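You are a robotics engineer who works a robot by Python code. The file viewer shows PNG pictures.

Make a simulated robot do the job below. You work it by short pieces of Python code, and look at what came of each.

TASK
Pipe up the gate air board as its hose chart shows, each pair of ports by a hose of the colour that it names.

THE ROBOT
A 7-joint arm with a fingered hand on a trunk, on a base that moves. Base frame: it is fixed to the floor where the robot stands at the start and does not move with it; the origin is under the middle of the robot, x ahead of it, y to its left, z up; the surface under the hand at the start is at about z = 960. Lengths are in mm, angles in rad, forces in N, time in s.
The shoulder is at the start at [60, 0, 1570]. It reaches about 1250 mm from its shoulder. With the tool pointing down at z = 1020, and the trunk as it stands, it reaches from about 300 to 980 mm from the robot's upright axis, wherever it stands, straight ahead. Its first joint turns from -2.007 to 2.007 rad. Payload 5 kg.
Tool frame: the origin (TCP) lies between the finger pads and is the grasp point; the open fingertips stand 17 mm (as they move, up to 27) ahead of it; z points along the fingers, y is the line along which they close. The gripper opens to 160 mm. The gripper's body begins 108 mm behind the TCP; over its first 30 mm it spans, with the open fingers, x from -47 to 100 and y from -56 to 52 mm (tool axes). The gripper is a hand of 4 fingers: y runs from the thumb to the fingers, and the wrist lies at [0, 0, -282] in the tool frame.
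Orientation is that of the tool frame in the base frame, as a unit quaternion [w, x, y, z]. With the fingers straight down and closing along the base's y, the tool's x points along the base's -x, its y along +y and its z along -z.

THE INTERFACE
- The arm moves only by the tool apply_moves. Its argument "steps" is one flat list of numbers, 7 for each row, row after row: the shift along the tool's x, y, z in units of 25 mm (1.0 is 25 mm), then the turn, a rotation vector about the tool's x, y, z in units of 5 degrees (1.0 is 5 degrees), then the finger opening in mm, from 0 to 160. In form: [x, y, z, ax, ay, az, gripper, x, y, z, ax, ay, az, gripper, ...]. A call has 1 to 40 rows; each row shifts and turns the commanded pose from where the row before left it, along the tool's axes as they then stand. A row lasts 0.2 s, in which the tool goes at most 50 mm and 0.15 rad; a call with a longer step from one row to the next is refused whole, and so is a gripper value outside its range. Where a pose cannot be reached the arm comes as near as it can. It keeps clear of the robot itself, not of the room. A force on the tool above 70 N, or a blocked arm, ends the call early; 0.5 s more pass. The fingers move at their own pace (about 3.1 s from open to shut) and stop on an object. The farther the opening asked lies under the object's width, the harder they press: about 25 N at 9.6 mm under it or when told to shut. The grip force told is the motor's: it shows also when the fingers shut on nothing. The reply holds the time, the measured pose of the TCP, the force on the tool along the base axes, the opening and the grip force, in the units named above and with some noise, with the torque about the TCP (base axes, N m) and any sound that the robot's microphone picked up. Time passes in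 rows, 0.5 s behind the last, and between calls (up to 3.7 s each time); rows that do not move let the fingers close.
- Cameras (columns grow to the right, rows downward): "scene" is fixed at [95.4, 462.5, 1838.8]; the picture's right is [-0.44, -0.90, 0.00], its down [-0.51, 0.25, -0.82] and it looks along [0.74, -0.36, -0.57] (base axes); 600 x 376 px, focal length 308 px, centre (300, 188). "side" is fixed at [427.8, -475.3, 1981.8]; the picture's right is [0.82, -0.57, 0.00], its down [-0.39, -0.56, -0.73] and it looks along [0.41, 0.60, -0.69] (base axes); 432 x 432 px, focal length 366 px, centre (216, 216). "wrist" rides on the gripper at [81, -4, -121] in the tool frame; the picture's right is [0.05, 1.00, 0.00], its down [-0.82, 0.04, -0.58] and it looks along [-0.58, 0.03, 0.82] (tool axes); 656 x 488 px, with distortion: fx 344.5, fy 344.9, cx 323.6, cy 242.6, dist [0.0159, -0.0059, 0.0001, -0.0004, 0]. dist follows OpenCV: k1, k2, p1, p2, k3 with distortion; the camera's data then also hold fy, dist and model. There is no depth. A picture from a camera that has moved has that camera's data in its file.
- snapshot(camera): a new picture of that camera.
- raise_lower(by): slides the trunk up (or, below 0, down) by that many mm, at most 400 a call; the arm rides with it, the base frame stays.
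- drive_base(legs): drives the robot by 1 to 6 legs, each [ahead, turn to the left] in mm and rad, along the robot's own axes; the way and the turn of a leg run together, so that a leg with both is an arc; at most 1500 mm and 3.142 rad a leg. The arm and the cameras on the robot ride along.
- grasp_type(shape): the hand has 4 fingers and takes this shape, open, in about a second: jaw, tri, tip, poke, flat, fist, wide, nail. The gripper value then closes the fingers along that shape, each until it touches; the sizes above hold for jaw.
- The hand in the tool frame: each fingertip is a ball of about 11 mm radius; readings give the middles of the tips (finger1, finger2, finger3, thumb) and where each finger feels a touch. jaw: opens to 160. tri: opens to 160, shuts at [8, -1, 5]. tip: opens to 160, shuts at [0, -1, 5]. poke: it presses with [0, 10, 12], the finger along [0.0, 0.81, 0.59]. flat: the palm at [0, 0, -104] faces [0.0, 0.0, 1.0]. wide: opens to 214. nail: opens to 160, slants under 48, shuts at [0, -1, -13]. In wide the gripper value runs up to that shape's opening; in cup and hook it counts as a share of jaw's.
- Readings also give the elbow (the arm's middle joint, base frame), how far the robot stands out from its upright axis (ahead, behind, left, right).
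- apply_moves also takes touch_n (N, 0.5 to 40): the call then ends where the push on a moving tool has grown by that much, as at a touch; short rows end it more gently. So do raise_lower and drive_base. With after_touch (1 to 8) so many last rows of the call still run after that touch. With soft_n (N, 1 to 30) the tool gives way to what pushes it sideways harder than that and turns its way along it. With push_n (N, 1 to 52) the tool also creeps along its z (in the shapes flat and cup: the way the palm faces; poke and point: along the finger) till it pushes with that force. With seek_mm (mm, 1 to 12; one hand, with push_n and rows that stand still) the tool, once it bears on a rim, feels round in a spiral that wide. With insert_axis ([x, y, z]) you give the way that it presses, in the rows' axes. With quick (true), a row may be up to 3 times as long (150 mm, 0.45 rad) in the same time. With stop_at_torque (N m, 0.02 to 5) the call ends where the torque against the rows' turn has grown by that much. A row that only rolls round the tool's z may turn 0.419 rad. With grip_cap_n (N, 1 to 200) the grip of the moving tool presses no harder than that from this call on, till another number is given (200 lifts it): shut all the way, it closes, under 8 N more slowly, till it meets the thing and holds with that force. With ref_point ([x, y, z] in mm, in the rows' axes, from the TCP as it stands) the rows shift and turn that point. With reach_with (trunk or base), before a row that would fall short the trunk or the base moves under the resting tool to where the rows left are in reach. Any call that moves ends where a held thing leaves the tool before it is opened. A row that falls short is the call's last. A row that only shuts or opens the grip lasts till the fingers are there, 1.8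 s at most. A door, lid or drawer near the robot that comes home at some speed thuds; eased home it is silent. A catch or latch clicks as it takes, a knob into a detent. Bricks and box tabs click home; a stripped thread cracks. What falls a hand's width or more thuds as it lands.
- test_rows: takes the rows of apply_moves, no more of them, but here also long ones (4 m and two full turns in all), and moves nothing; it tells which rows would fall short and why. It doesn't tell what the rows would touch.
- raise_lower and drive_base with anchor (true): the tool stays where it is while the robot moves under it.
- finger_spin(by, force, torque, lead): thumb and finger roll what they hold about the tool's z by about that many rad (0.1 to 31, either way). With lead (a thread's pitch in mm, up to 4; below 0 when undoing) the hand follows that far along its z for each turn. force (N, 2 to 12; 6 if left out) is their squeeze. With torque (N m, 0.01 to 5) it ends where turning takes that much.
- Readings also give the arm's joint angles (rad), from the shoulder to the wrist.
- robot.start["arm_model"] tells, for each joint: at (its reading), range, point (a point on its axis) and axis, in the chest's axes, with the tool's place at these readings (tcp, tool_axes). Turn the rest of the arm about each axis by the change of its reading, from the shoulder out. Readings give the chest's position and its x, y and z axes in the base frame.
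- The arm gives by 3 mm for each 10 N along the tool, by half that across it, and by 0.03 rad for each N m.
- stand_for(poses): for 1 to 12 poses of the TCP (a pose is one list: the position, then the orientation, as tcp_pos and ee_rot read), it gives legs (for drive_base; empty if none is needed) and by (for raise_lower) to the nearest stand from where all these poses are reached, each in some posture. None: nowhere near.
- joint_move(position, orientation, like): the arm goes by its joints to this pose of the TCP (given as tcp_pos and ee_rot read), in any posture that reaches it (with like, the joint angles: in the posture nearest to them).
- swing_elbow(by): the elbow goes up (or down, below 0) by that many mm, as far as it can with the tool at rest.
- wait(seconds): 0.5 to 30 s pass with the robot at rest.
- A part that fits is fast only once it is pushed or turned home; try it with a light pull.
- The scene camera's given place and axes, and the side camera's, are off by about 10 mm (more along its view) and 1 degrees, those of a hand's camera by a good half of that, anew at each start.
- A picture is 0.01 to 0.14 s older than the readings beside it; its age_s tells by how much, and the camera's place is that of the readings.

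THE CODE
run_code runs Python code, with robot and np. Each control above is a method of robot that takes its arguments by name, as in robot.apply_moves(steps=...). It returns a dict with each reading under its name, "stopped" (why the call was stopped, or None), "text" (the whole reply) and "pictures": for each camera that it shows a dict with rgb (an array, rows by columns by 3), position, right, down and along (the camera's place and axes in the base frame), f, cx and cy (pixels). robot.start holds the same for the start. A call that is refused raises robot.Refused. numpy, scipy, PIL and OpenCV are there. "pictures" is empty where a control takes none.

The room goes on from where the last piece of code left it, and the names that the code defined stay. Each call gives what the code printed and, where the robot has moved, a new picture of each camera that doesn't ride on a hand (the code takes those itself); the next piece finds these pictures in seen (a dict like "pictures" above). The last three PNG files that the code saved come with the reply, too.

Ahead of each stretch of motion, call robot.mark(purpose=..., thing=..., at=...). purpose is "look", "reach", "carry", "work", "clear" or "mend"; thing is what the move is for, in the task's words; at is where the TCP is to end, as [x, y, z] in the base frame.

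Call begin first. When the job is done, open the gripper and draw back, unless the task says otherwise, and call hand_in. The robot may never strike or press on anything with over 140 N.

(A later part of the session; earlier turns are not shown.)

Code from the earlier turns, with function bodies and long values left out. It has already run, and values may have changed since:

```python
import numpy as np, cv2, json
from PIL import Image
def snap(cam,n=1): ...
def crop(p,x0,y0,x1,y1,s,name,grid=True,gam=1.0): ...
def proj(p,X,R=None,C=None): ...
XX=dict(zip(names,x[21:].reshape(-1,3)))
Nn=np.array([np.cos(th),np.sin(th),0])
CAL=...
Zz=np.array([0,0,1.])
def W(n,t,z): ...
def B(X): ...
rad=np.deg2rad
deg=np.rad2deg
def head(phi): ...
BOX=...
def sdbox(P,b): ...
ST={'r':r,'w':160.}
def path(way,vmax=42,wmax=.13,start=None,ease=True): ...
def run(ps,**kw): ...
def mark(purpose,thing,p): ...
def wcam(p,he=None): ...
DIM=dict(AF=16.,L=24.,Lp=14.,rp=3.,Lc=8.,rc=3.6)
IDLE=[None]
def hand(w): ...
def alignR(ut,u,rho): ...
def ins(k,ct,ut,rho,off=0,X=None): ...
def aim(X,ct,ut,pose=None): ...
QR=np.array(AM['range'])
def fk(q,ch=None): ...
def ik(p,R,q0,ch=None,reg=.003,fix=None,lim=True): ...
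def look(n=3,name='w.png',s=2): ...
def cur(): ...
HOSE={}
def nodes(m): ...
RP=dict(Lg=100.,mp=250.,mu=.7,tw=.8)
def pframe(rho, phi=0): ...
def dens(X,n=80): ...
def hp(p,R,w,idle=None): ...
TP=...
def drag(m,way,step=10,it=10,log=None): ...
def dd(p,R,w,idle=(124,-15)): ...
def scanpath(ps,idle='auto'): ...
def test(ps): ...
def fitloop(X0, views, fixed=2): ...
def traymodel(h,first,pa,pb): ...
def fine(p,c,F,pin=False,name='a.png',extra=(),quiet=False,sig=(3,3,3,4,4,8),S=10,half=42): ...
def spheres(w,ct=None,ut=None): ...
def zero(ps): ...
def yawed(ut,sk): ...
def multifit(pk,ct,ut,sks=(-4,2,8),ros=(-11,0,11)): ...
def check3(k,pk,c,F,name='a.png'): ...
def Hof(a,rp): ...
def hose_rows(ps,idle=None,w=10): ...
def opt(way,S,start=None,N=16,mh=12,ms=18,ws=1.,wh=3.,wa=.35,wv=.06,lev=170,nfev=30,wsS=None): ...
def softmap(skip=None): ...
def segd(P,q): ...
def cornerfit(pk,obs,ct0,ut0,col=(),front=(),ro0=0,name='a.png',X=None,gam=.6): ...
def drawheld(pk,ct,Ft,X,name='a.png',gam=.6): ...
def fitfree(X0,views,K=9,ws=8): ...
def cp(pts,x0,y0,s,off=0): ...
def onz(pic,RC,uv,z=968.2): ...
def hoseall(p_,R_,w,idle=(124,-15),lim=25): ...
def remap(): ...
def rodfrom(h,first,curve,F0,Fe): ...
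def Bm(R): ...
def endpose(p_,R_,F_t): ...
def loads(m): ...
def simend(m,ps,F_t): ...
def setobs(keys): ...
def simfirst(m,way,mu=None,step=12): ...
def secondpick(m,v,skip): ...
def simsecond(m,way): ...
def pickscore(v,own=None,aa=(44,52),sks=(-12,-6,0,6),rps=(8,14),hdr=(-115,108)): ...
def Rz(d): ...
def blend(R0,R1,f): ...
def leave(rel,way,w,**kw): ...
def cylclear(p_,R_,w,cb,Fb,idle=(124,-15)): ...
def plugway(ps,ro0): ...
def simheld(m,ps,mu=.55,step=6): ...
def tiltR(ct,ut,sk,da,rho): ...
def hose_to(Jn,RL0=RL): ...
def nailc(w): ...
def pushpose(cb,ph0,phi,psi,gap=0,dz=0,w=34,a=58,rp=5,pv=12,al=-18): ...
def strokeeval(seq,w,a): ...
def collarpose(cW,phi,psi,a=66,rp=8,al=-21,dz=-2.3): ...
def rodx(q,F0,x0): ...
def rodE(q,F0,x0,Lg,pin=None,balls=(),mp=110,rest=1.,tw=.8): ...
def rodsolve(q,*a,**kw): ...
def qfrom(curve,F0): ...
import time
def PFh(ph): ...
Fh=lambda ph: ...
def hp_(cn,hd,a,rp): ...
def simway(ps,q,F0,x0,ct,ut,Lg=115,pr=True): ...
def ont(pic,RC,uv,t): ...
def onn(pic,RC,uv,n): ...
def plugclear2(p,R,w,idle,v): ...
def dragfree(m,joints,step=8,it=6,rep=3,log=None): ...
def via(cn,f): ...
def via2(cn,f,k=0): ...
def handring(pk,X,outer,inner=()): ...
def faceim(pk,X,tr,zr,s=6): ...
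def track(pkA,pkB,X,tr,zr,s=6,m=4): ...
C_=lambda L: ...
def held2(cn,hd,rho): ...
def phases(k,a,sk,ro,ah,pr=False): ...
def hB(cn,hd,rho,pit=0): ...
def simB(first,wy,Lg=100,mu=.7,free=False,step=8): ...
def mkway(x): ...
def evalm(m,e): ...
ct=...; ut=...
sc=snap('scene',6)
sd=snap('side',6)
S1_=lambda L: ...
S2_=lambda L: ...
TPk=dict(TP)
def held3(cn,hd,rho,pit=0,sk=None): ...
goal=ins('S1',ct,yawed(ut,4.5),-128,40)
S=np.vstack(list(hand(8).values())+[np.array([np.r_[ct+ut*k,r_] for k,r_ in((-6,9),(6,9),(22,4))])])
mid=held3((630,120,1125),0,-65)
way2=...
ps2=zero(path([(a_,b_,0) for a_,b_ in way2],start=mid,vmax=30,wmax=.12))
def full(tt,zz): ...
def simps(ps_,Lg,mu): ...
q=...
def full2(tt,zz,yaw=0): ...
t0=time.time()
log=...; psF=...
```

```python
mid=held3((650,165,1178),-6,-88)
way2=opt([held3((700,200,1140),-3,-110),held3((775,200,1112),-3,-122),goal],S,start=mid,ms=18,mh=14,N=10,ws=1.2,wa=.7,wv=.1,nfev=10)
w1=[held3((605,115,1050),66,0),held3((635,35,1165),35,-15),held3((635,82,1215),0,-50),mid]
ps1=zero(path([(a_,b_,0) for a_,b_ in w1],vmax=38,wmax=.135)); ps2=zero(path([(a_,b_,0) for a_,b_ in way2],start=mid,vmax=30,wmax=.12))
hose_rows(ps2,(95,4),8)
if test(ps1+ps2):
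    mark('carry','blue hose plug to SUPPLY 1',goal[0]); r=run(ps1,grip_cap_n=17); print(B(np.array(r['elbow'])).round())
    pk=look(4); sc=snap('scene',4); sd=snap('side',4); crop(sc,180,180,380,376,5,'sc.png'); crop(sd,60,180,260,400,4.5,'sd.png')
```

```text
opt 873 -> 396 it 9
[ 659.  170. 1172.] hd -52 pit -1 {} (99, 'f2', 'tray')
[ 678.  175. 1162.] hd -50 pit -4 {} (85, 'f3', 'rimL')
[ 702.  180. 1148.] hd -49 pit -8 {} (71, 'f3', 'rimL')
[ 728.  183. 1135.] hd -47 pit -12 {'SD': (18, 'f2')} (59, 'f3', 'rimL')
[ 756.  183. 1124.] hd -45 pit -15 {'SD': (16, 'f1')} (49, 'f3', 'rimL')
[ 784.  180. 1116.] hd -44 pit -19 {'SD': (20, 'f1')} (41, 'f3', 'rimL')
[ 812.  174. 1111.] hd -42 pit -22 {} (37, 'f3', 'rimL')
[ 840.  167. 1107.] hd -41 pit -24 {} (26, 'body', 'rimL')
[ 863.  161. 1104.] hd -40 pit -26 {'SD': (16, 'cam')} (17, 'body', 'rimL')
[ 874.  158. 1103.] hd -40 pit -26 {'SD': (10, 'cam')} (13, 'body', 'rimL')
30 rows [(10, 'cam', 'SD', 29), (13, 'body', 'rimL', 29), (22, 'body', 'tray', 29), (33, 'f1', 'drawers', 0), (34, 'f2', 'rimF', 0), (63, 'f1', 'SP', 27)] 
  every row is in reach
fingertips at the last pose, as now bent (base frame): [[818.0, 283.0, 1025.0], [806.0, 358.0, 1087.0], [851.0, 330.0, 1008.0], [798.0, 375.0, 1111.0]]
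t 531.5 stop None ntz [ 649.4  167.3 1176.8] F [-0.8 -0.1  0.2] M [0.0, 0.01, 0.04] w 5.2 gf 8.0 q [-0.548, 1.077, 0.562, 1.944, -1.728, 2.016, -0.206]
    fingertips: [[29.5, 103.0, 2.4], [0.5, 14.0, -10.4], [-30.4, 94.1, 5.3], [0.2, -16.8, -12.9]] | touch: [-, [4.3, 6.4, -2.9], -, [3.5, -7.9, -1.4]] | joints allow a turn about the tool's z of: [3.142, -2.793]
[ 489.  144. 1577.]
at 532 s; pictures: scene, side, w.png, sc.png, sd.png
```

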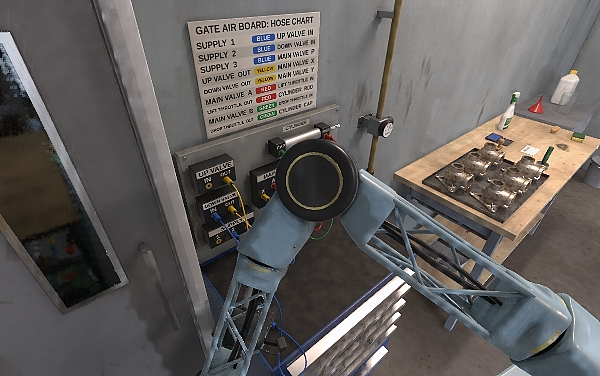

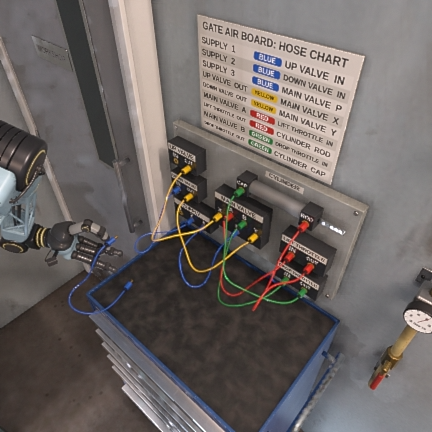

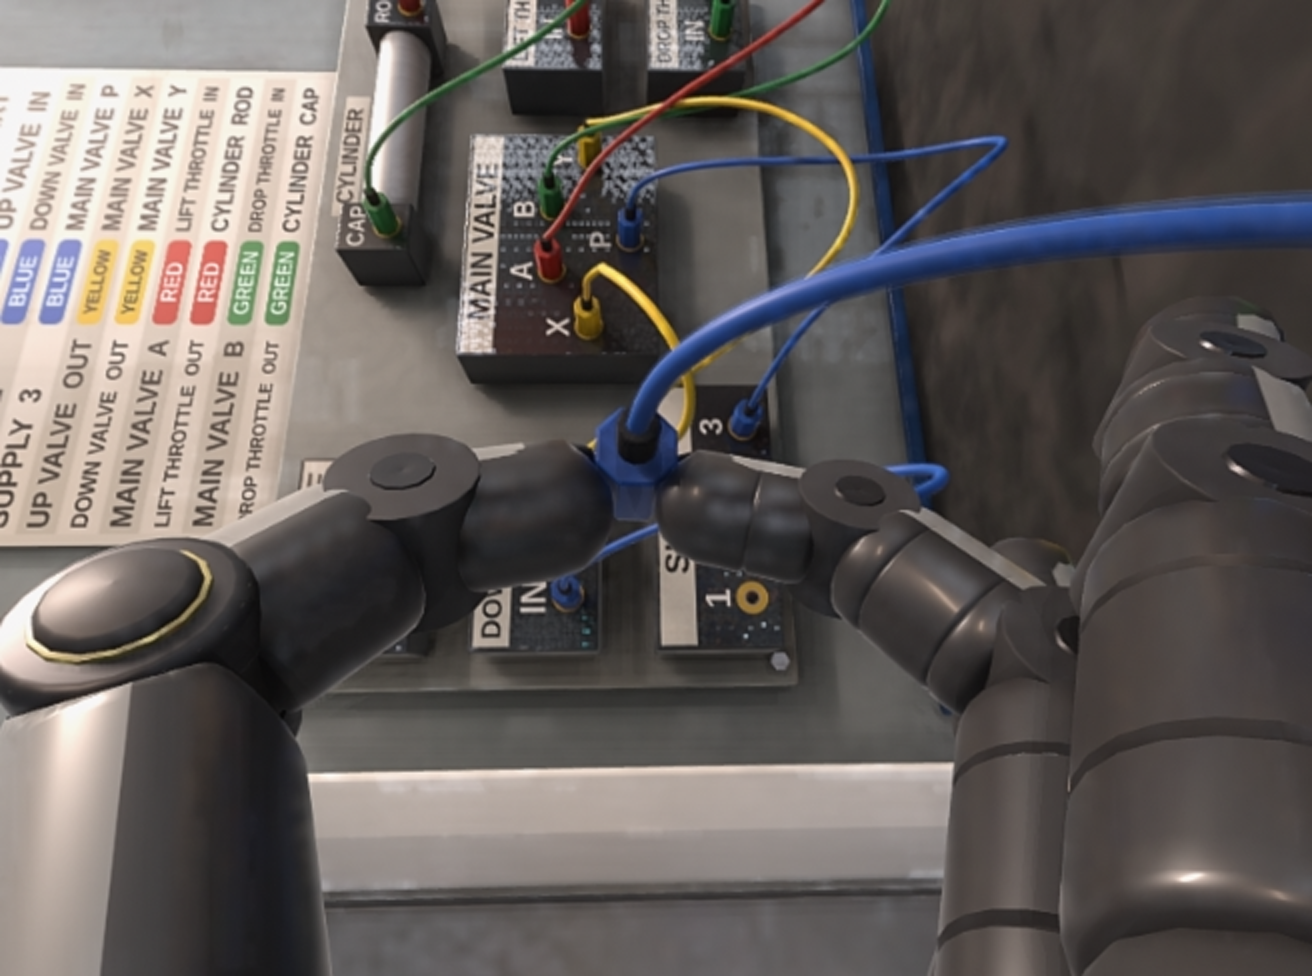

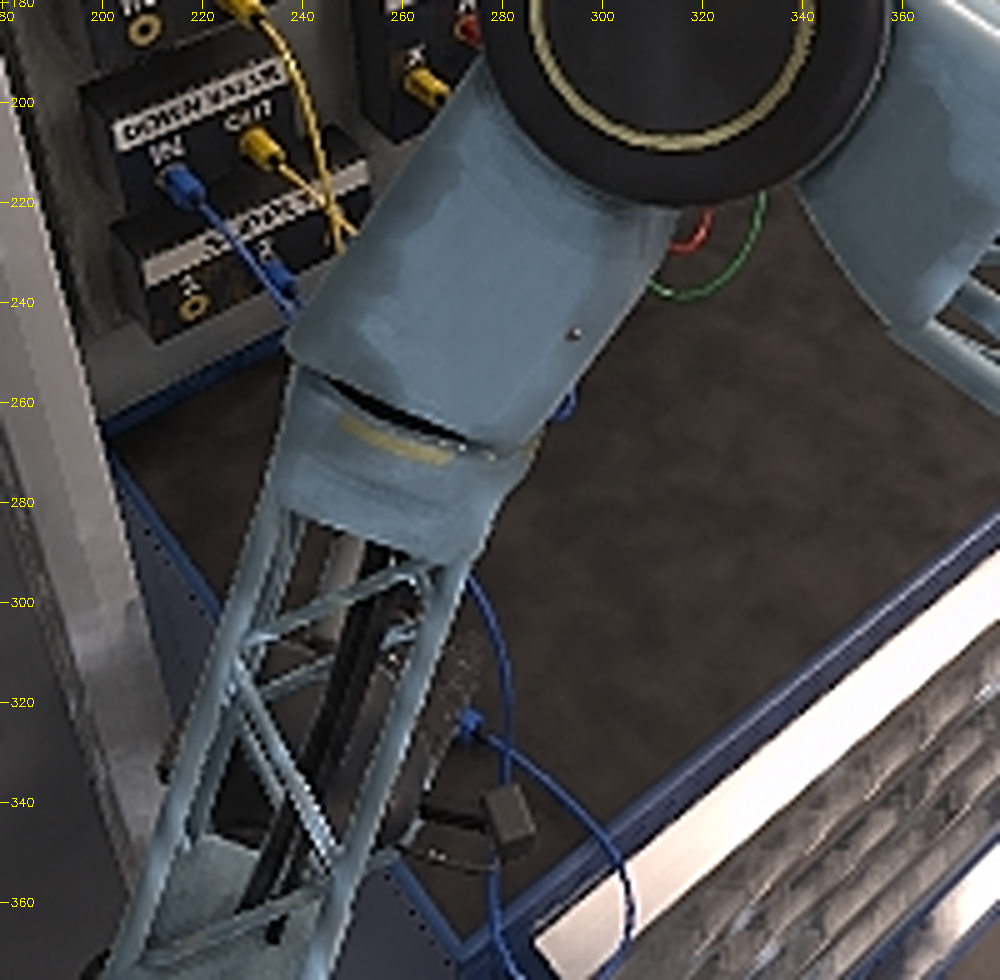

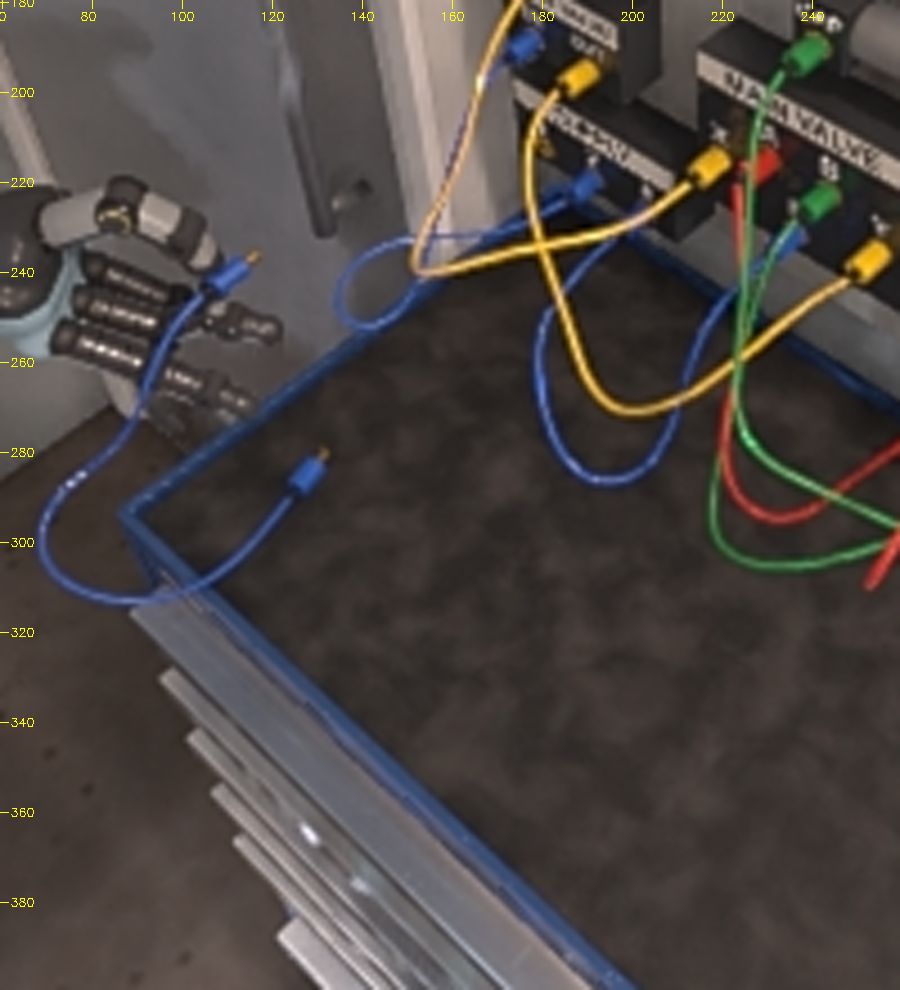

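```python
p,R=cur()
print('cur',B(p) if callable(B) else B@p)
print(len(ps2))
```

```text
cur [ 647.2386841   168.97292139 1177.08080779]
10
at 532 s; pictures: none, as the robot has not moved
```

```python
test(ps2)
for p_,R_,w_ in ps2: print(np.round(B(p_)),np.round(R_[:,2],2),np.round(R_[:,0],2))
pk=look(4,'w.png')
sc=snap('scene',4); sd=snap('side',4)
crop(sc,0,0,600,376,2,'a.png',grid=False); crop(sd,0,0,432,432,2,'b.png',grid=False)
```

```text
10 rows [(10, 'cam', 'SD', 9), (13, 'body', 'rimL', 9), (22, 'body', 'tray', 9), (63, 'f1', 'SP', 7), (70, 'nails', 'UX', 5)] 
  every row is in reach
fingertips at the last pose, as now bent (base frame): [[820.0, 284.0, 1028.0], [808.0, 358.0, 1085.0], [854.0, 333.0, 1016.0], [799.0, 376.0, 1110.0]]
[ 659.  170. 1172.] [ 0.79 -0.61  0.01] [-0.61 -0.79  0.01]
[ 678.  175. 1162.] [ 0.8  -0.59  0.07] [-0.6  -0.8   0.08]
[ 702.  180. 1148.] [ 0.81 -0.56  0.15] [-0.58 -0.79  0.17]
[ 728.  183. 1135.] [ 0.82 -0.53  0.21] [-0.57 -0.78  0.25]
[ 756.  183. 1124.] [ 0.82 -0.5   0.27] [-0.57 -0.77  0.31]
[ 784.  180. 1116.] [ 0.82 -0.47  0.32] [-0.57 -0.75  0.34]
[ 812.  174. 1111.] [ 0.82 -0.45  0.37] [-0.57 -0.75  0.35]
[ 840.  167. 1107.] [ 0.81 -0.42  0.41] [-0.56 -0.75  0.35]
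[ 863.  161. 1104.] [ 0.81 -0.4   0.43] [-0.56 -0.76  0.34]
[ 874.  158. 1103.] [ 0.81 -0.39  0.45] [-0.55 -0.76  0.34]
at 532 s; pictures: scene, side, w.png, a.png, b.png
```

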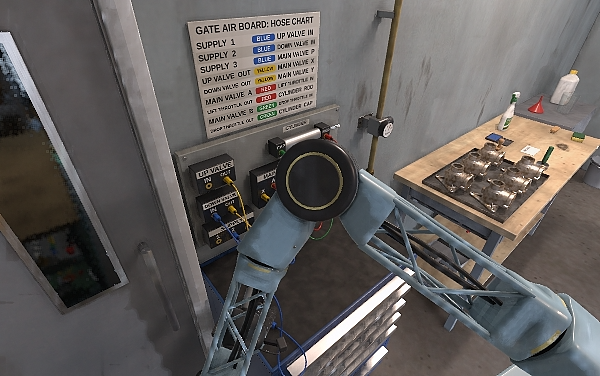

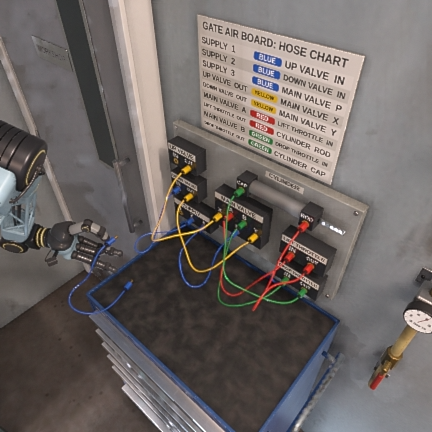

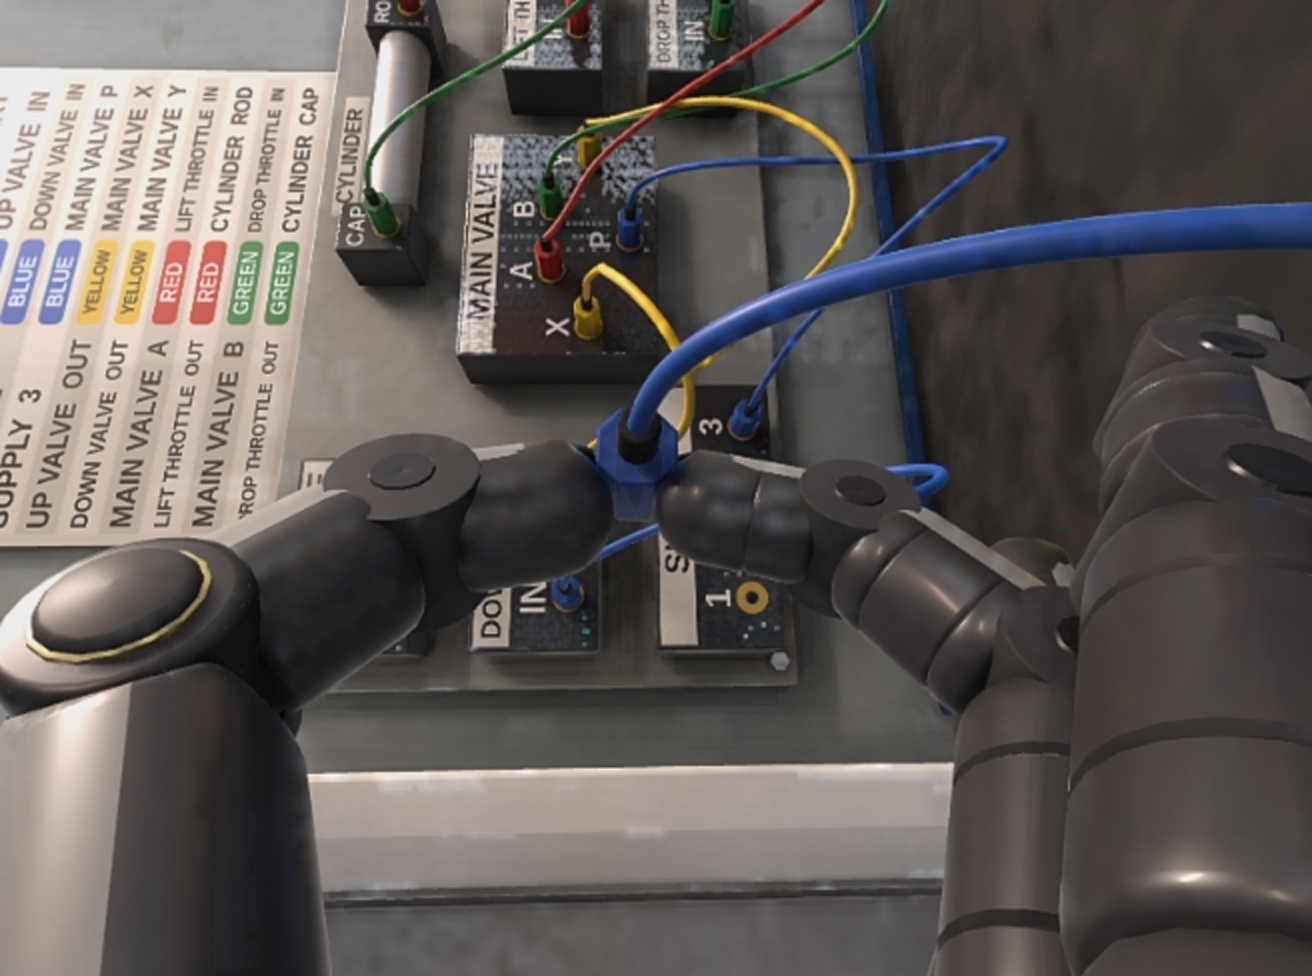

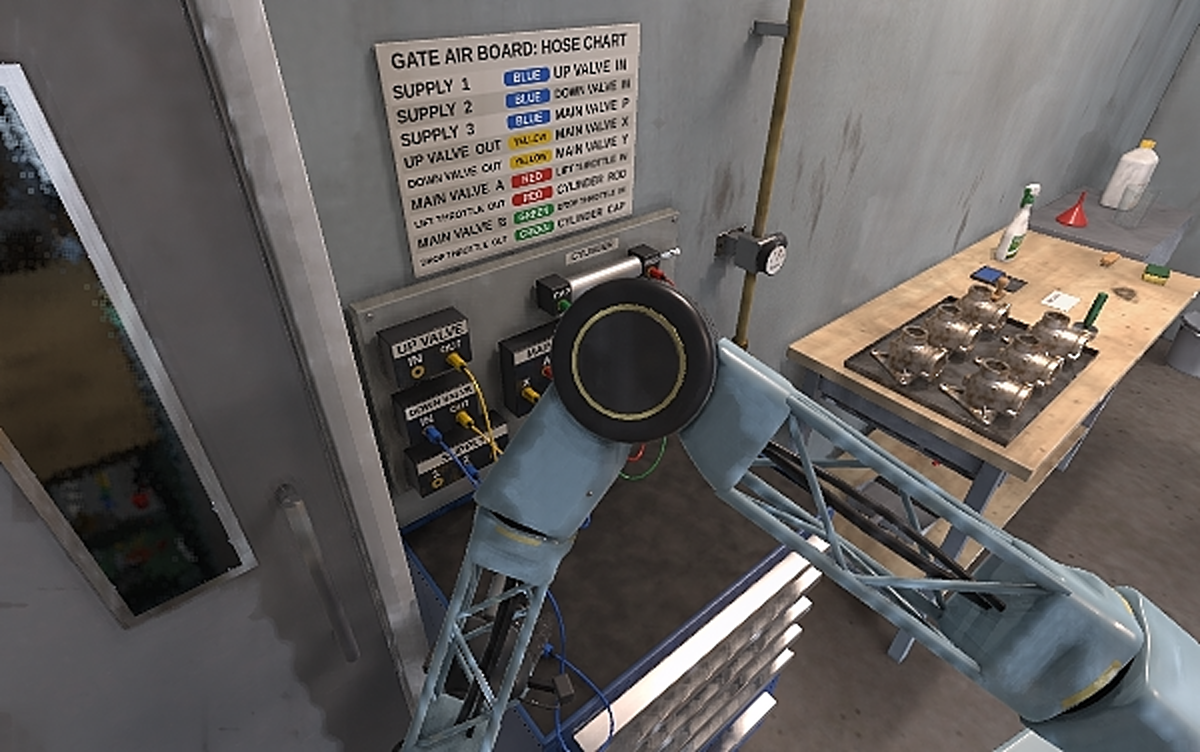

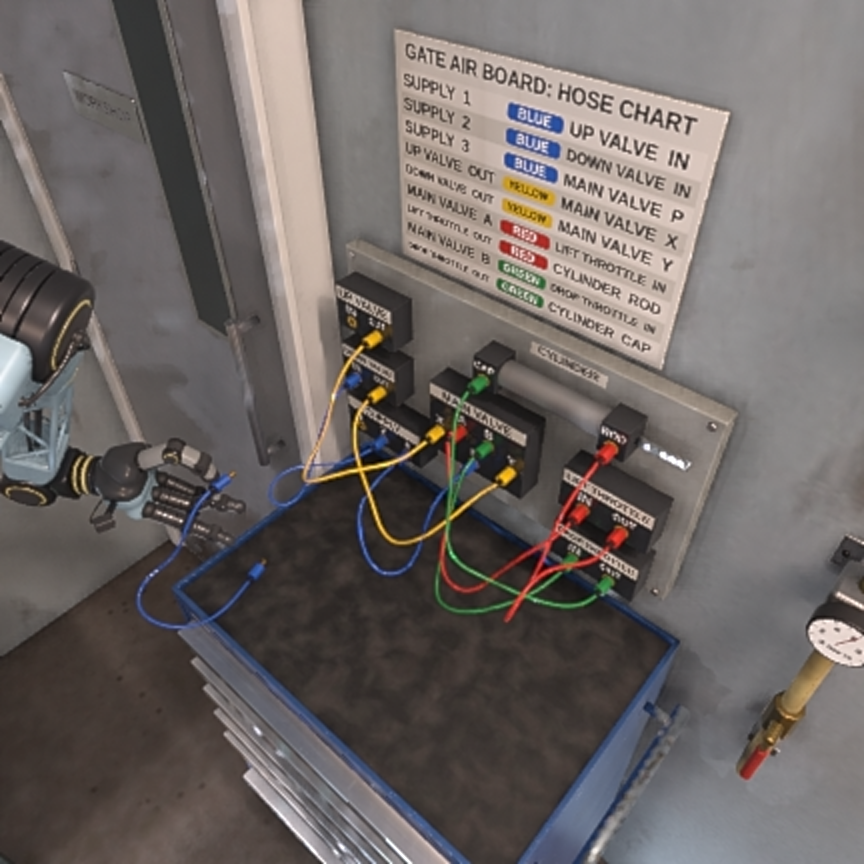

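```python
q=np.array(ST['r']['joints'] if 'joints' in ST['r'] else [-0.548, 1.077, 0.562, 1.944, -1.728, 2.016, -0.206])
print([k for k in ST['r'].keys()])
def armclear(q,rad_=(65,55)):
    pp,Rr,pts,ax=fk(q); el=pts[3]; wr=pp+Rr@np.array([0,0,-282.]); pal=pp+Rr@np.array([0,0,-167.])
    P=np.vstack([np.linspace(el,wr,12),np.linspace(wr,pal,5)]); r=np.r_[np.linspace(70,55,12),np.full(5,50)]
    o=[]
    for k,b in BOX.items():
        d=sdbox(B(P),b)-r; o.append((round(float(d.min())),k,int(d.argmin())))
    return np.round(B(el)),np.round(B(wr)),sorted(o)[:3]
for p_,R_,w_ in ps2:
    q,e=ik(p_,R_,q); print(np.round(q,2),round(e,4),armclear(q))
print(np.round(QR,2))
H=hand(10)
for k,v in H.items(): print(k,len(v),v[:,:3].min(0).round(),v[:,:3].max(0).round(),v[:,3].min(),v[:,3].max())
```

```text
['stopped', 'text', 'time', 'tcp_pos', 'ee_rot', 'ft_force', 'wrist_torque', 'width', 'grasp_force', 'shape', 'fingertips', 'touch', 'joint angles', 'elbow', "joints allow a turn about the tool's z of", 'trunk travel left (down, up)', 'robot x, y, heading', 'stands out', 'chest position', 'chest axes', 'pictures']
[-0.57  1.09  0.52  1.92 -1.75  2.01 -0.26] 0.0 (array([ 485.,  156., 1569.]), array([ 484.,  391., 1169.]), [(164, 'rimF', 16), (164, 'rimL', 16), (173, 'tray', 16)])
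[-0.62  1.12  0.44  1.87 -1.79  2.01 -0.34] 0.0 (array([ 485.,  176., 1550.]), array([ 498.,  391., 1141.]), [(145, 'rimL', 16), (146, 'rimF', 16), (153, 'tray', 16)])
[-0.66  1.17  0.37  1.8  -1.84  2.01 -0.44] 0.0 (array([ 486.,  195., 1526.]), array([ 518.,  389., 1107.]), [(122, 'rimL', 16), (128, 'rimF', 16), (130, 'tray', 16)])
[-0.69  1.22  0.3   1.73 -1.9   2.   -0.54] 0.0 (array([ 488.,  207., 1500.]), array([ 539.,  384., 1076.]), [(100, 'rimL', 16), (108, 'tray', 16), (113, 'rimF', 15)])
[-0.7   1.27  0.24  1.65 -1.95  1.99 -0.62] 0.0 (array([ 491.,  214., 1477.]), array([ 564.,  376., 1049.]), [(80, 'rimL', 16), (88, 'tray', 16), (103, 'rimF', 14)])
[-0.71  1.32  0.19  1.58 -2.    1.98 -0.69] 0.0 (array([ 494.,  218., 1454.]), array([ 591.,  364., 1026.]), [(62, 'rimL', 16), (69, 'tray', 16), (98, 'rimF', 14)])
[-0.71  1.36  0.14  1.5  -2.04  1.96 -0.72] 0.0 (array([ 497.,  218., 1433.]), array([ 619.,  351., 1007.]), [(45, 'rimL', 16), (53, 'tray', 16), (91, 'rimF', 10)])
[-0.71  1.4   0.1   1.43 -2.09  1.94 -0.75] 0.0 (array([ 501.,  215., 1414.]), array([647., 337., 992.]), [(30, 'rimL', 16), (38, 'tray', 15), (81, 'handle', 16)])
[-0.7   1.43  0.06  1.37 -2.12  1.91 -0.76] 0.0 (array([ 505.,  211., 1400.]), array([669., 325., 982.]), [(19, 'rimL', 15), (25, 'tray', 15), (72, 'handle', 16)])
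[-0.7   1.44  0.05  1.34 -2.14  1.9  -0.76] 0.0 (array([ 506.,  209., 1392.]), array([680., 319., 977.]), [(12, 'rimL', 15), (19, 'tray', 15), (69, 'handle', 16)])
[[-1.95  1.95]
 [-0.31  2.71]
 [-2.57  2.57]
 [ 0.03  2.57]
 [-2.86  2.86]
 [-2.01  2.01]
 [-3.    3.  ]]
f2 20 [  -5.   14. -108.] [  5.  56. -12.] 10.0 13.5
th 22 [  -5.  -69. -108.] [  5. -16. -13.] 10.0 15.0
nails 4 [-7. -9.  1.] [7. 7. 1.] 1.0 1.0
f1 22 [  23.   36. -108.] [ 37. 106.  15.] 1.0 13.5
f3 22 [ -38.   36. -108.] [-23. 106.  15.] 1.0 13.5
body 24 [ -27.  -33. -143.] [  27.   33. -126.] 22.0 22.0
cam 14 [  45.   -4. -168.] [  95.    0. -132.] 4.0 19.0
wrist 13 [   0.    0. -282.] [   0.    0. -165.] 36.0 56.0
at 532 s; pictures: none, as the robot has not moved
```

```python
mark('carry','blue hose plug to SUPPLY 1',ps2[-1][0])
run(ps2,grip_cap_n=17)
pk=look(8); p,R=pk['tcp']
X,ct2,ut2=check3('S1',pk,p+R@ct,R@ST['Ft'])
print(B(X),B(XX['S1']))
```

```text
t 534.4 stop None ntz [ 875.9  158.9 1102.4] F [0.2 0.3 0.4] M [0.01, -0.01, -0.01] w 5.1 gf 7.9 q [-0.899, 1.452, -0.248, 1.344, -1.864, 1.7, -0.67]
    fingertips: [[29.5, 103.0, 2.4], [0.5, 14.0, -10.4], [-30.4, 94.9, 5.1], [0.0, -15.7, -13.0]] | touch: [-, [4.5, 8.2, -0.7], -, [3.8, -7.3, -1.0]] | joints allow a turn about the tool's z of: [3.84, -2.269]
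port S1 [ 927.1  157.  1104.3] shift [0.  0.5 0. ] ['UI']
ring hidden 11
fine plug [ 882.5  156.5 1104.7] phi,pitch,roll [   8.9   -2.8 -123.9] n 81 med 0.15 sd [0.5 0.1 0.1 0.3 0.3 0.6]
in hand: a 54.9 skew 1.7 ahead 12.8 below 14.1
pin tip - port (n,t,z) [-18.5   3.5  -0.9] yaw,pitch 8.9 -2.8
[ 927.1246313   157.0195529  1104.33752259] [ 927.10391779  156.52559088 1104.33366009]
at 534 s; pictures: scene, side, w.png, a.png
```

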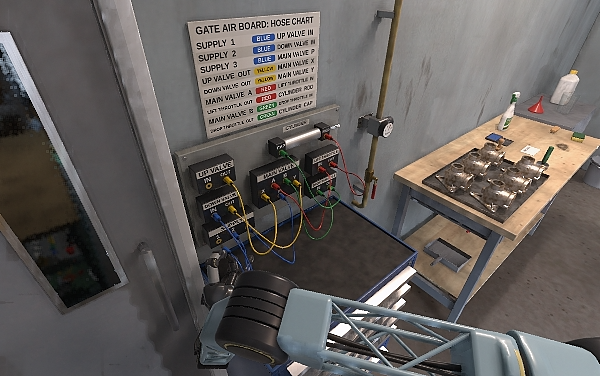

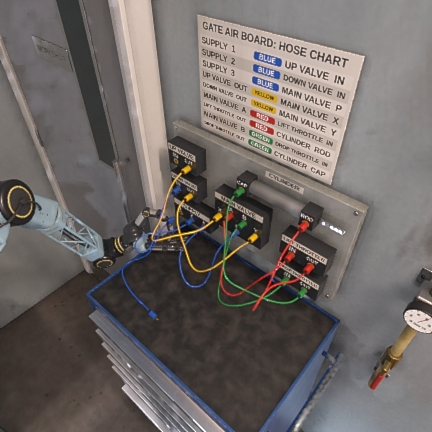

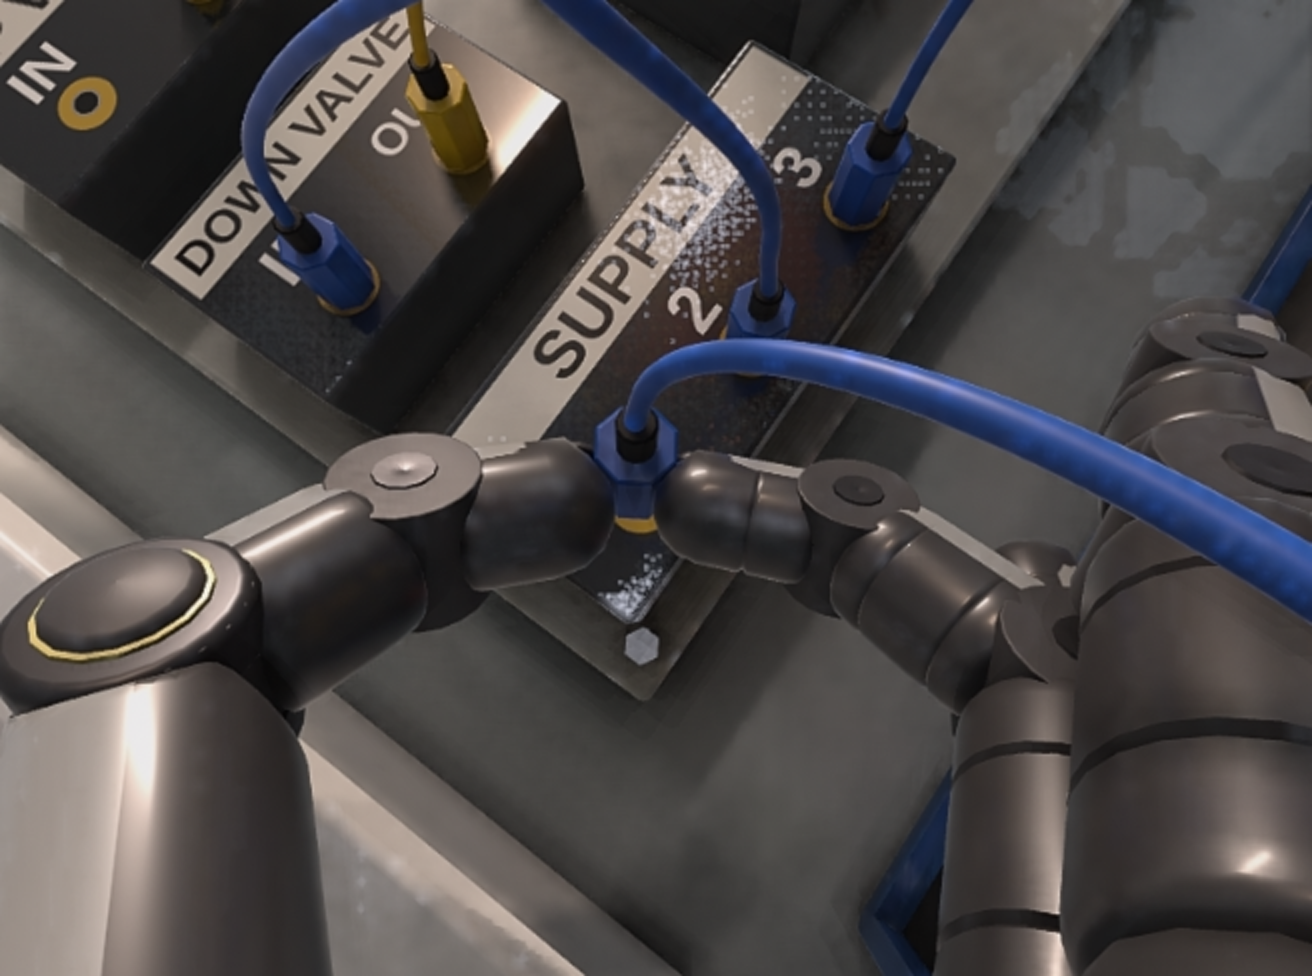

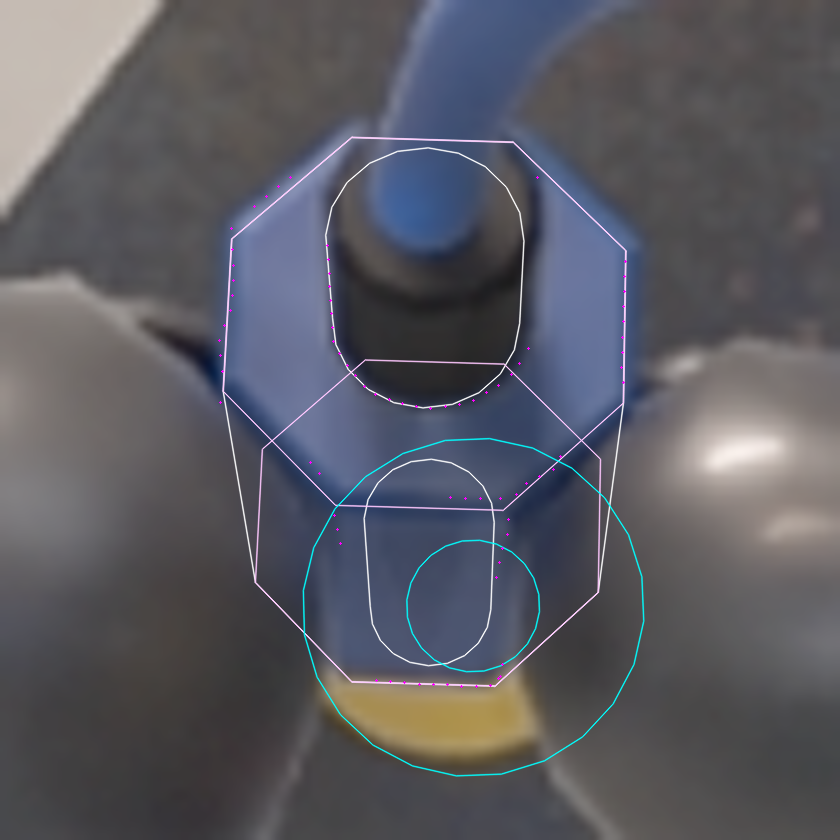

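```python
RC=wcam(pk); p,R=pk['tcp']
m=proj(pk,p+R@ct2,*RC)[0].round(); print(m)
im=crop(pk,int(m[0]-35),int(m[1]-35),int(m[0]+35),int(m[1]+35),14,'b.png',gam=.6)
c_,F_=multifit(pk,ct2-ut2*3,ut2)
```

```text
[317. 233.]
(113, 0.18, -4, -11, array([-0.6,  0.2,  5.6]), np.float64(55.7), np.float64(0.6))
(100, 0.16, -4, 11, array([-2.1, -0.8,  7.6]), np.float64(56.0), np.float64(-3.5))
(113, 0.21, 2, 11, array([-0.6,  0.3,  5.5]), np.float64(55.7), np.float64(1.5))
(111, 0.22, 2, -11, array([-0.6,  0.3,  5.6]), np.float64(55.8), np.float64(1.5))
at 534 s; pictures: b.png
```

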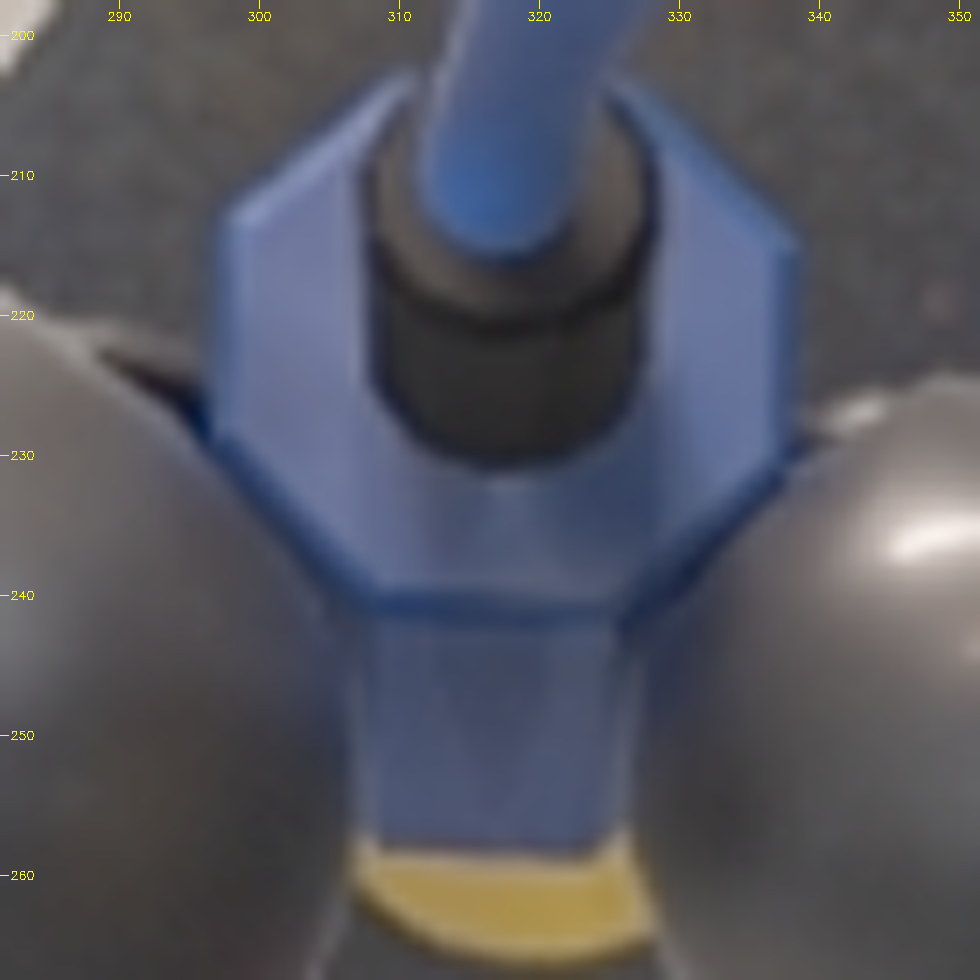

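```python
print('pick ct',ct.round(1),ut.round(2), DIM)
obs=[(-1,(297.2,212.6)),(-1,(296.2,229.3)),(-1,(307.5,241.3)),(-1,(326,242.3)),(-1,(338.2,230.6)),(-1,(338.7,214.2)),(-1,(310,202.3)),(-1,(326.5,203.3))]
c_,F_=cornerfit(pk,obs,ct2-ut2*6,ut2,col=[(307.2,211),(328.7,212),(317.5,231.2),(308,224),(327.5,224),(311,229),(324,229)],front=[(312,258.3),(322,258.8)],X=X)
ct3,ut3=R.T@(c_-p),R.T@F_[:,0]
c4,F4=fine(pk,c_,F_,name='b.png',sig=(3,3,3,4,4,4))
ct4,ut4=R.T@(c4-p),R.T@F4[:,0]
print(ct4.round(1),deg(np.arctan2(-ut4[0],ut4[2])).round(1),deg(np.arcsin(ut4[1])).round(1))
g=(pk['tips'][1]+pk['tips'][3])/2
for c__,u__ in ((ct,ut),(ct3,ut3),(ct4,ut4)):
    up=np.array([0,0,-1.])+u__*u__[2]; up/=np.linalg.norm(up); print(((c__-g)@u__).round(1),(-(c__-g)@up).round(1)); aim(X,c__,u__)
```

```text
pick ct [ 0.9 -0.5  2.1] [-0.72  0.    0.69] {'AF': 15.7, 'L': 24, 'Lp': 14.4, 'rp': 3.0, 'Lc': 8.0, 'rc': 3.7}
res [-0.1  0.5  0.  -0.5  1.  -0.  -0.7 -0.7  0.2  0.2 -0.2  0.7 -0.3 -0.2  0.7 -0.8 -0.2 -0.3  0.1  0.6 -0.2 -0.3  0.4  0.2 -0.2] collar 3.82 8.4
ct [2.  0.1 1.9] a 53.4 skew 0.7
fine plug [ 880.3  156.4 1104.3] phi,pitch,roll [ 9.7 -3.1 12.1] n 111 med 0.21 sd [0.3 0.1 0.1 0.2 0.3 0.5]
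[-0.6  0.3  5.5] 55.7 1.5
9.1 10.4
pin tip - port (n,t,z) [-24.    2.    1.2] yaw,pitch 2.4 3.3
6.8 11.9
pin tip - port (n,t,z) [-25.    3.8  -1. ] yaw,pitch 8.1 -1.1
10.4 13.8
pin tip - port (n,t,z) [-20.8   3.8  -1.4] yaw,pitch 9.7 -3.1
at 534 s; pictures: a.png, b.png
```

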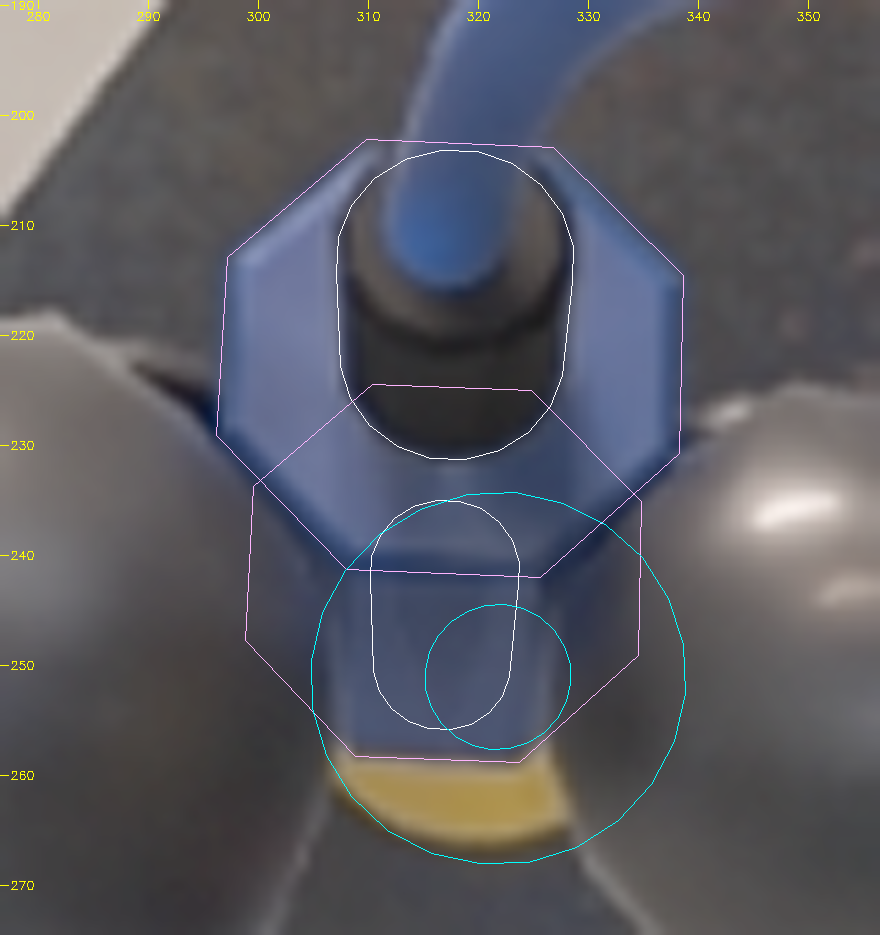

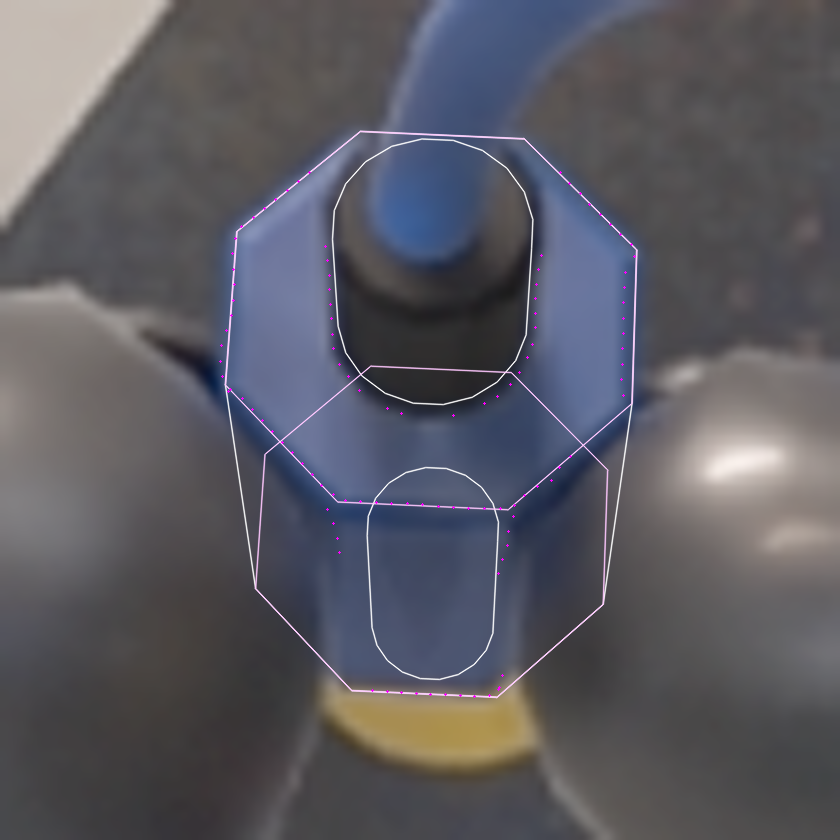

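```python
X=handring(pk,X,[(307,259.5),(310,262.8),(315,265.5),(320,266.3),(325,265.8),(328,264.7)])
print(B(X))
ct=ct3*.6+ct4*.4; ut=ut3*.6+ut4*.4; ut/=np.linalg.norm(ut); ST['Ft']=R.T@F_
print(ct,deg(np.arctan2(-ut[0],ut[2])),deg(np.arcsin(ut[1])),((ct-g)@ut))
for a in (46,48,50,52,54.5):
    res=[]
    for sk in (1,3,4.5,6):
        for ro in range(-136,-112,2):
            res.append((phases('S1',a,sk,ro,8.3),sk,ro))
    res.sort(key=lambda x:-x[0][0]); print(a,res[:3],[r for r in res if r[1]==3][0],[r for r in res if r[1]==1][0])
```

```text
ring shift [-0.44  1.04] res [-0.04  0.04  0.03 -0.03 -0.   -0.  ]
[ 927.1246313   156.57997655 1105.37983578]
[0.93863883 0.17361483 3.37098519] 54.33473722862962 1.017215100793543 8.244518794008197
46 [((6.7, 'th', 'frame'), 6, -130), ((5.9, 'f3', 'tray'), 6, -128), ((5.8, 'body', 'rimL'), 6, -132)] ((4.0, 'th', 'frame'), 3, -126) ((3.1, 'f3', 'tray'), 1, -122)
48 [((5.9, 'th', 'frame'), 6, -128), ((5.3, 'f3', 'tray'), 6, -126), ((5.2, 'th', 'frame'), 6, -130)] ((3.5, 'th', 'frame'), 3, -124) ((2.3, 'f3', 'tray'), 1, -120)
50 [((5.3, 'th', 'frame'), 6, -126), ((4.9, 'f3', 'tray'), 6, -124), ((4.4, 'th', 'frame'), 6, -128)] ((3.2, 'th', 'frame'), 3, -122) ((1.7, 'th', 'frame'), 1, -120)
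52 [((2.9, 'f3', 'frame'), 3, -120), ((2.9, 'body', 'frame'), 4.5, -122), ((2.9, 'th', 'frame'), 6, -128)] ((2.9, 'f3', 'frame'), 3, -120) ((1.2, 'th', 'frame'), 1, -118)
54.5 [((-0.4, 'body', 'frame'), 6, -132), ((-0.6, 'body', 'frame'), 6, -130), ((-0.8, 'body', 'frame'), 3, -122)] ((-0.8, 'body', 'frame'), 3, -122) ((-0.9, 'f3', 'frame'), 1, -118)
at 534 s; pictures: none, as the robot has not moved
```

```python
for a,sk,ro in ((54.3,1,-120),(54.3,3,-122),(51,3,-122),(50,3.5,-123),(50,4.5,-124)):
    print(a,sk,ro); phases('S1',a,sk,ro,8.3,pr=True)
print(scanpath([(p,R,0)]))
print(dd(p,R,10,None))
```

```text
54.3 1 -120
    ('app', [(17.7, 'th', 'frame'), (26.1, 'body', 'rimL')])
    ('in', [(-0.9, 'th', 'frame'), (15.0, 'wrist', 'handle')])
    ('mid', [(-1.5, 'th', 'frame'), (15.0, 'wrist', 'handle')])
    ('open', [(-0.4, 'th', 'frame'), (4.0, 'f3', 'tray')])
    ('back', [(7.7, 'f3', 'tray'), (16.5, 'th', 'frame')])
    ('push', [(7.7, 'f3', 'tray'), (9.2, 'th', 'frame')])
54.3 3 -122
    ('app', [(19.9, 'th', 'frame'), (22.6, 'body', 'rimL')])
    ('in', [(-0.4, 'body', 'frame'), (15.4, 'f2', 'SUP')])
    ('mid', [(-0.4, 'body', 'frame'), (15.6, 'f2', 'SUP')])
    ('open', [(1.1, 'th', 'frame'), (5.2, 'f3', 'tray')])
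    ('back', [(8.8, 'f3', 'tray'), (18.7, 'th', 'frame')])
    ('push', [(8.8, 'f3', 'tray'), (10.4, 'body', 'frame')])
51 3 -122
    ('app', [(22.3, 'th', 'frame'), (22.7, 'body', 'rimL')])
    ('in', [(3.2, 'th', 'frame'), (15.4, 'f2', 'SUP')])
    ('mid', [(2.5, 'th', 'frame'), (15.6, 'f2', 'SUP')])
    ('open', [(3.4, 'th', 'frame'), (4.1, 'f3', 'tray')])
    ('back', [(8.0, 'f3', 'tray'), (21.7, 'th', 'frame')])
    ('push', [(8.0, 'f3', 'tray'), (14.0, 'th', 'frame')])
50 3.5 -123
    ('app', [(20.8, 'body', 'rimL'), (23.4, 'th', 'frame')])
    ('in', [(4.0, 'th', 'frame'), (15.3, 'f2', 'SUP')])
    ('mid', [(3.3, 'th', 'frame'), (15.5, 'f2', 'SUP')])
    ('open', [(4.3, 'th', 'frame'), (4.4, 'f3', 'tray')])
    ('back', [(8.4, 'f3', 'tray'), (22.1, 'body', 'rimL')])
    ('push', [(8.4, 'f3', 'tray'), (15.2, 'th', 'frame')])
50 4.5 -124
    ('app', [(19.2, 'body', 'rimL'), (24.5, 'th', 'frame')])
    ('in', [(4.8, 'th', 'frame'), (15.0, 'f2', 'SUP')])
    ('mid', [(4.2, 'th', 'frame'), (15.2, 'f2', 'SUP')])
    ('open', [(4.9, 'f3', 'tray'), (5.2, 'th', 'frame')])
    ('back', [(8.9, 'f3', 'tray'), (20.5, 'body', 'rimL')])
    ('push', [(8.9, 'f3', 'tray'), (16.2, 'th', 'frame')])
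[(11, 'cam', 'SD', 0), (13, 'body', 'rimL', 0), (22, 'body', 'tray', 0), (66, 'f1', 'SP', 0)]
([(13, 'body', 'rimL'), (22, 'body', 'tray')], [(11, 'cam', 'SD'), (66, 'f1', 'SP')])
at 534 s; pictures: none, as the robot has not moved
```

```python
im=crop(pk,0,0,656,488,2,None,grid=False,gam=.7)
RC=wcam(pk)
def dl(a,b,col):
    P=np.array([W(*x) for x in np.linspace(a,b,60)]); v=(P-RC[1])@np.array(pk['along']); P=P[v>30]
    U=proj(pk,P,*RC); U=U[(abs(U[:,0]-328)<420)&(abs(U[:,1]-244)<330)]
    if len(U)>1: cv2.polylines(im,[((U+.5)*2).astype(np.int32)],False,col,1)
dl((879,243,850),(879,243,1400),(255,0,0)); dl((901,243,850),(901,243,1400),(0,255,0)); dl((998,274,850),(998,274,1400),(0,255,255)); dl((901,274,850),(901,274,1400),(255,255,0))
dl((998,-100,969),(998,228,969),(255,0,255));dl((988,-100,969),(988,216,969),(255,0,255));dl((800,228,969),(998,228,969),(255,0,255));dl((800,216,969),(988,216,969),(255,0,255))
Image.fromarray(im).save('a.png')
H=hand(10); P,r,nm=hp(*( (lambda R1:(X+Nn*(7.5-26.4)-R1@ct,R1))(tiltR(ct,ut,3.5,-3.5,-123)) ),10,None)
d=sdbox(P,BOX['frame'])-r; i=np.argsort(d)[:6]; print([(nm[j],P[j].round(),r[j],d[j].round(1)) for j in i])
```

```text
[(np.str_('th'), array([ 869.,  229., 1140.]), np.float64(15.0), np.float64(2.5)), (np.str_('th'), array([ 865.,  231., 1135.]), np.float64(15.0), np.float64(3.4)), (np.str_('th'), array([ 869.,  229., 1140.]), np.float64(14.0), np.float64(3.5)), (np.str_('th'), array([ 861.,  233., 1129.]), np.float64(15.0), np.float64(5.0)), (np.str_('body'), array([ 850.,  240., 1015.]), np.float64(22.0), np.float64(6.8)), (np.str_('f3'), array([ 864.,  229., 1019.]), np.float64(13.5), np.float64(6.9))]
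at 534 s; pictures: a.png
```

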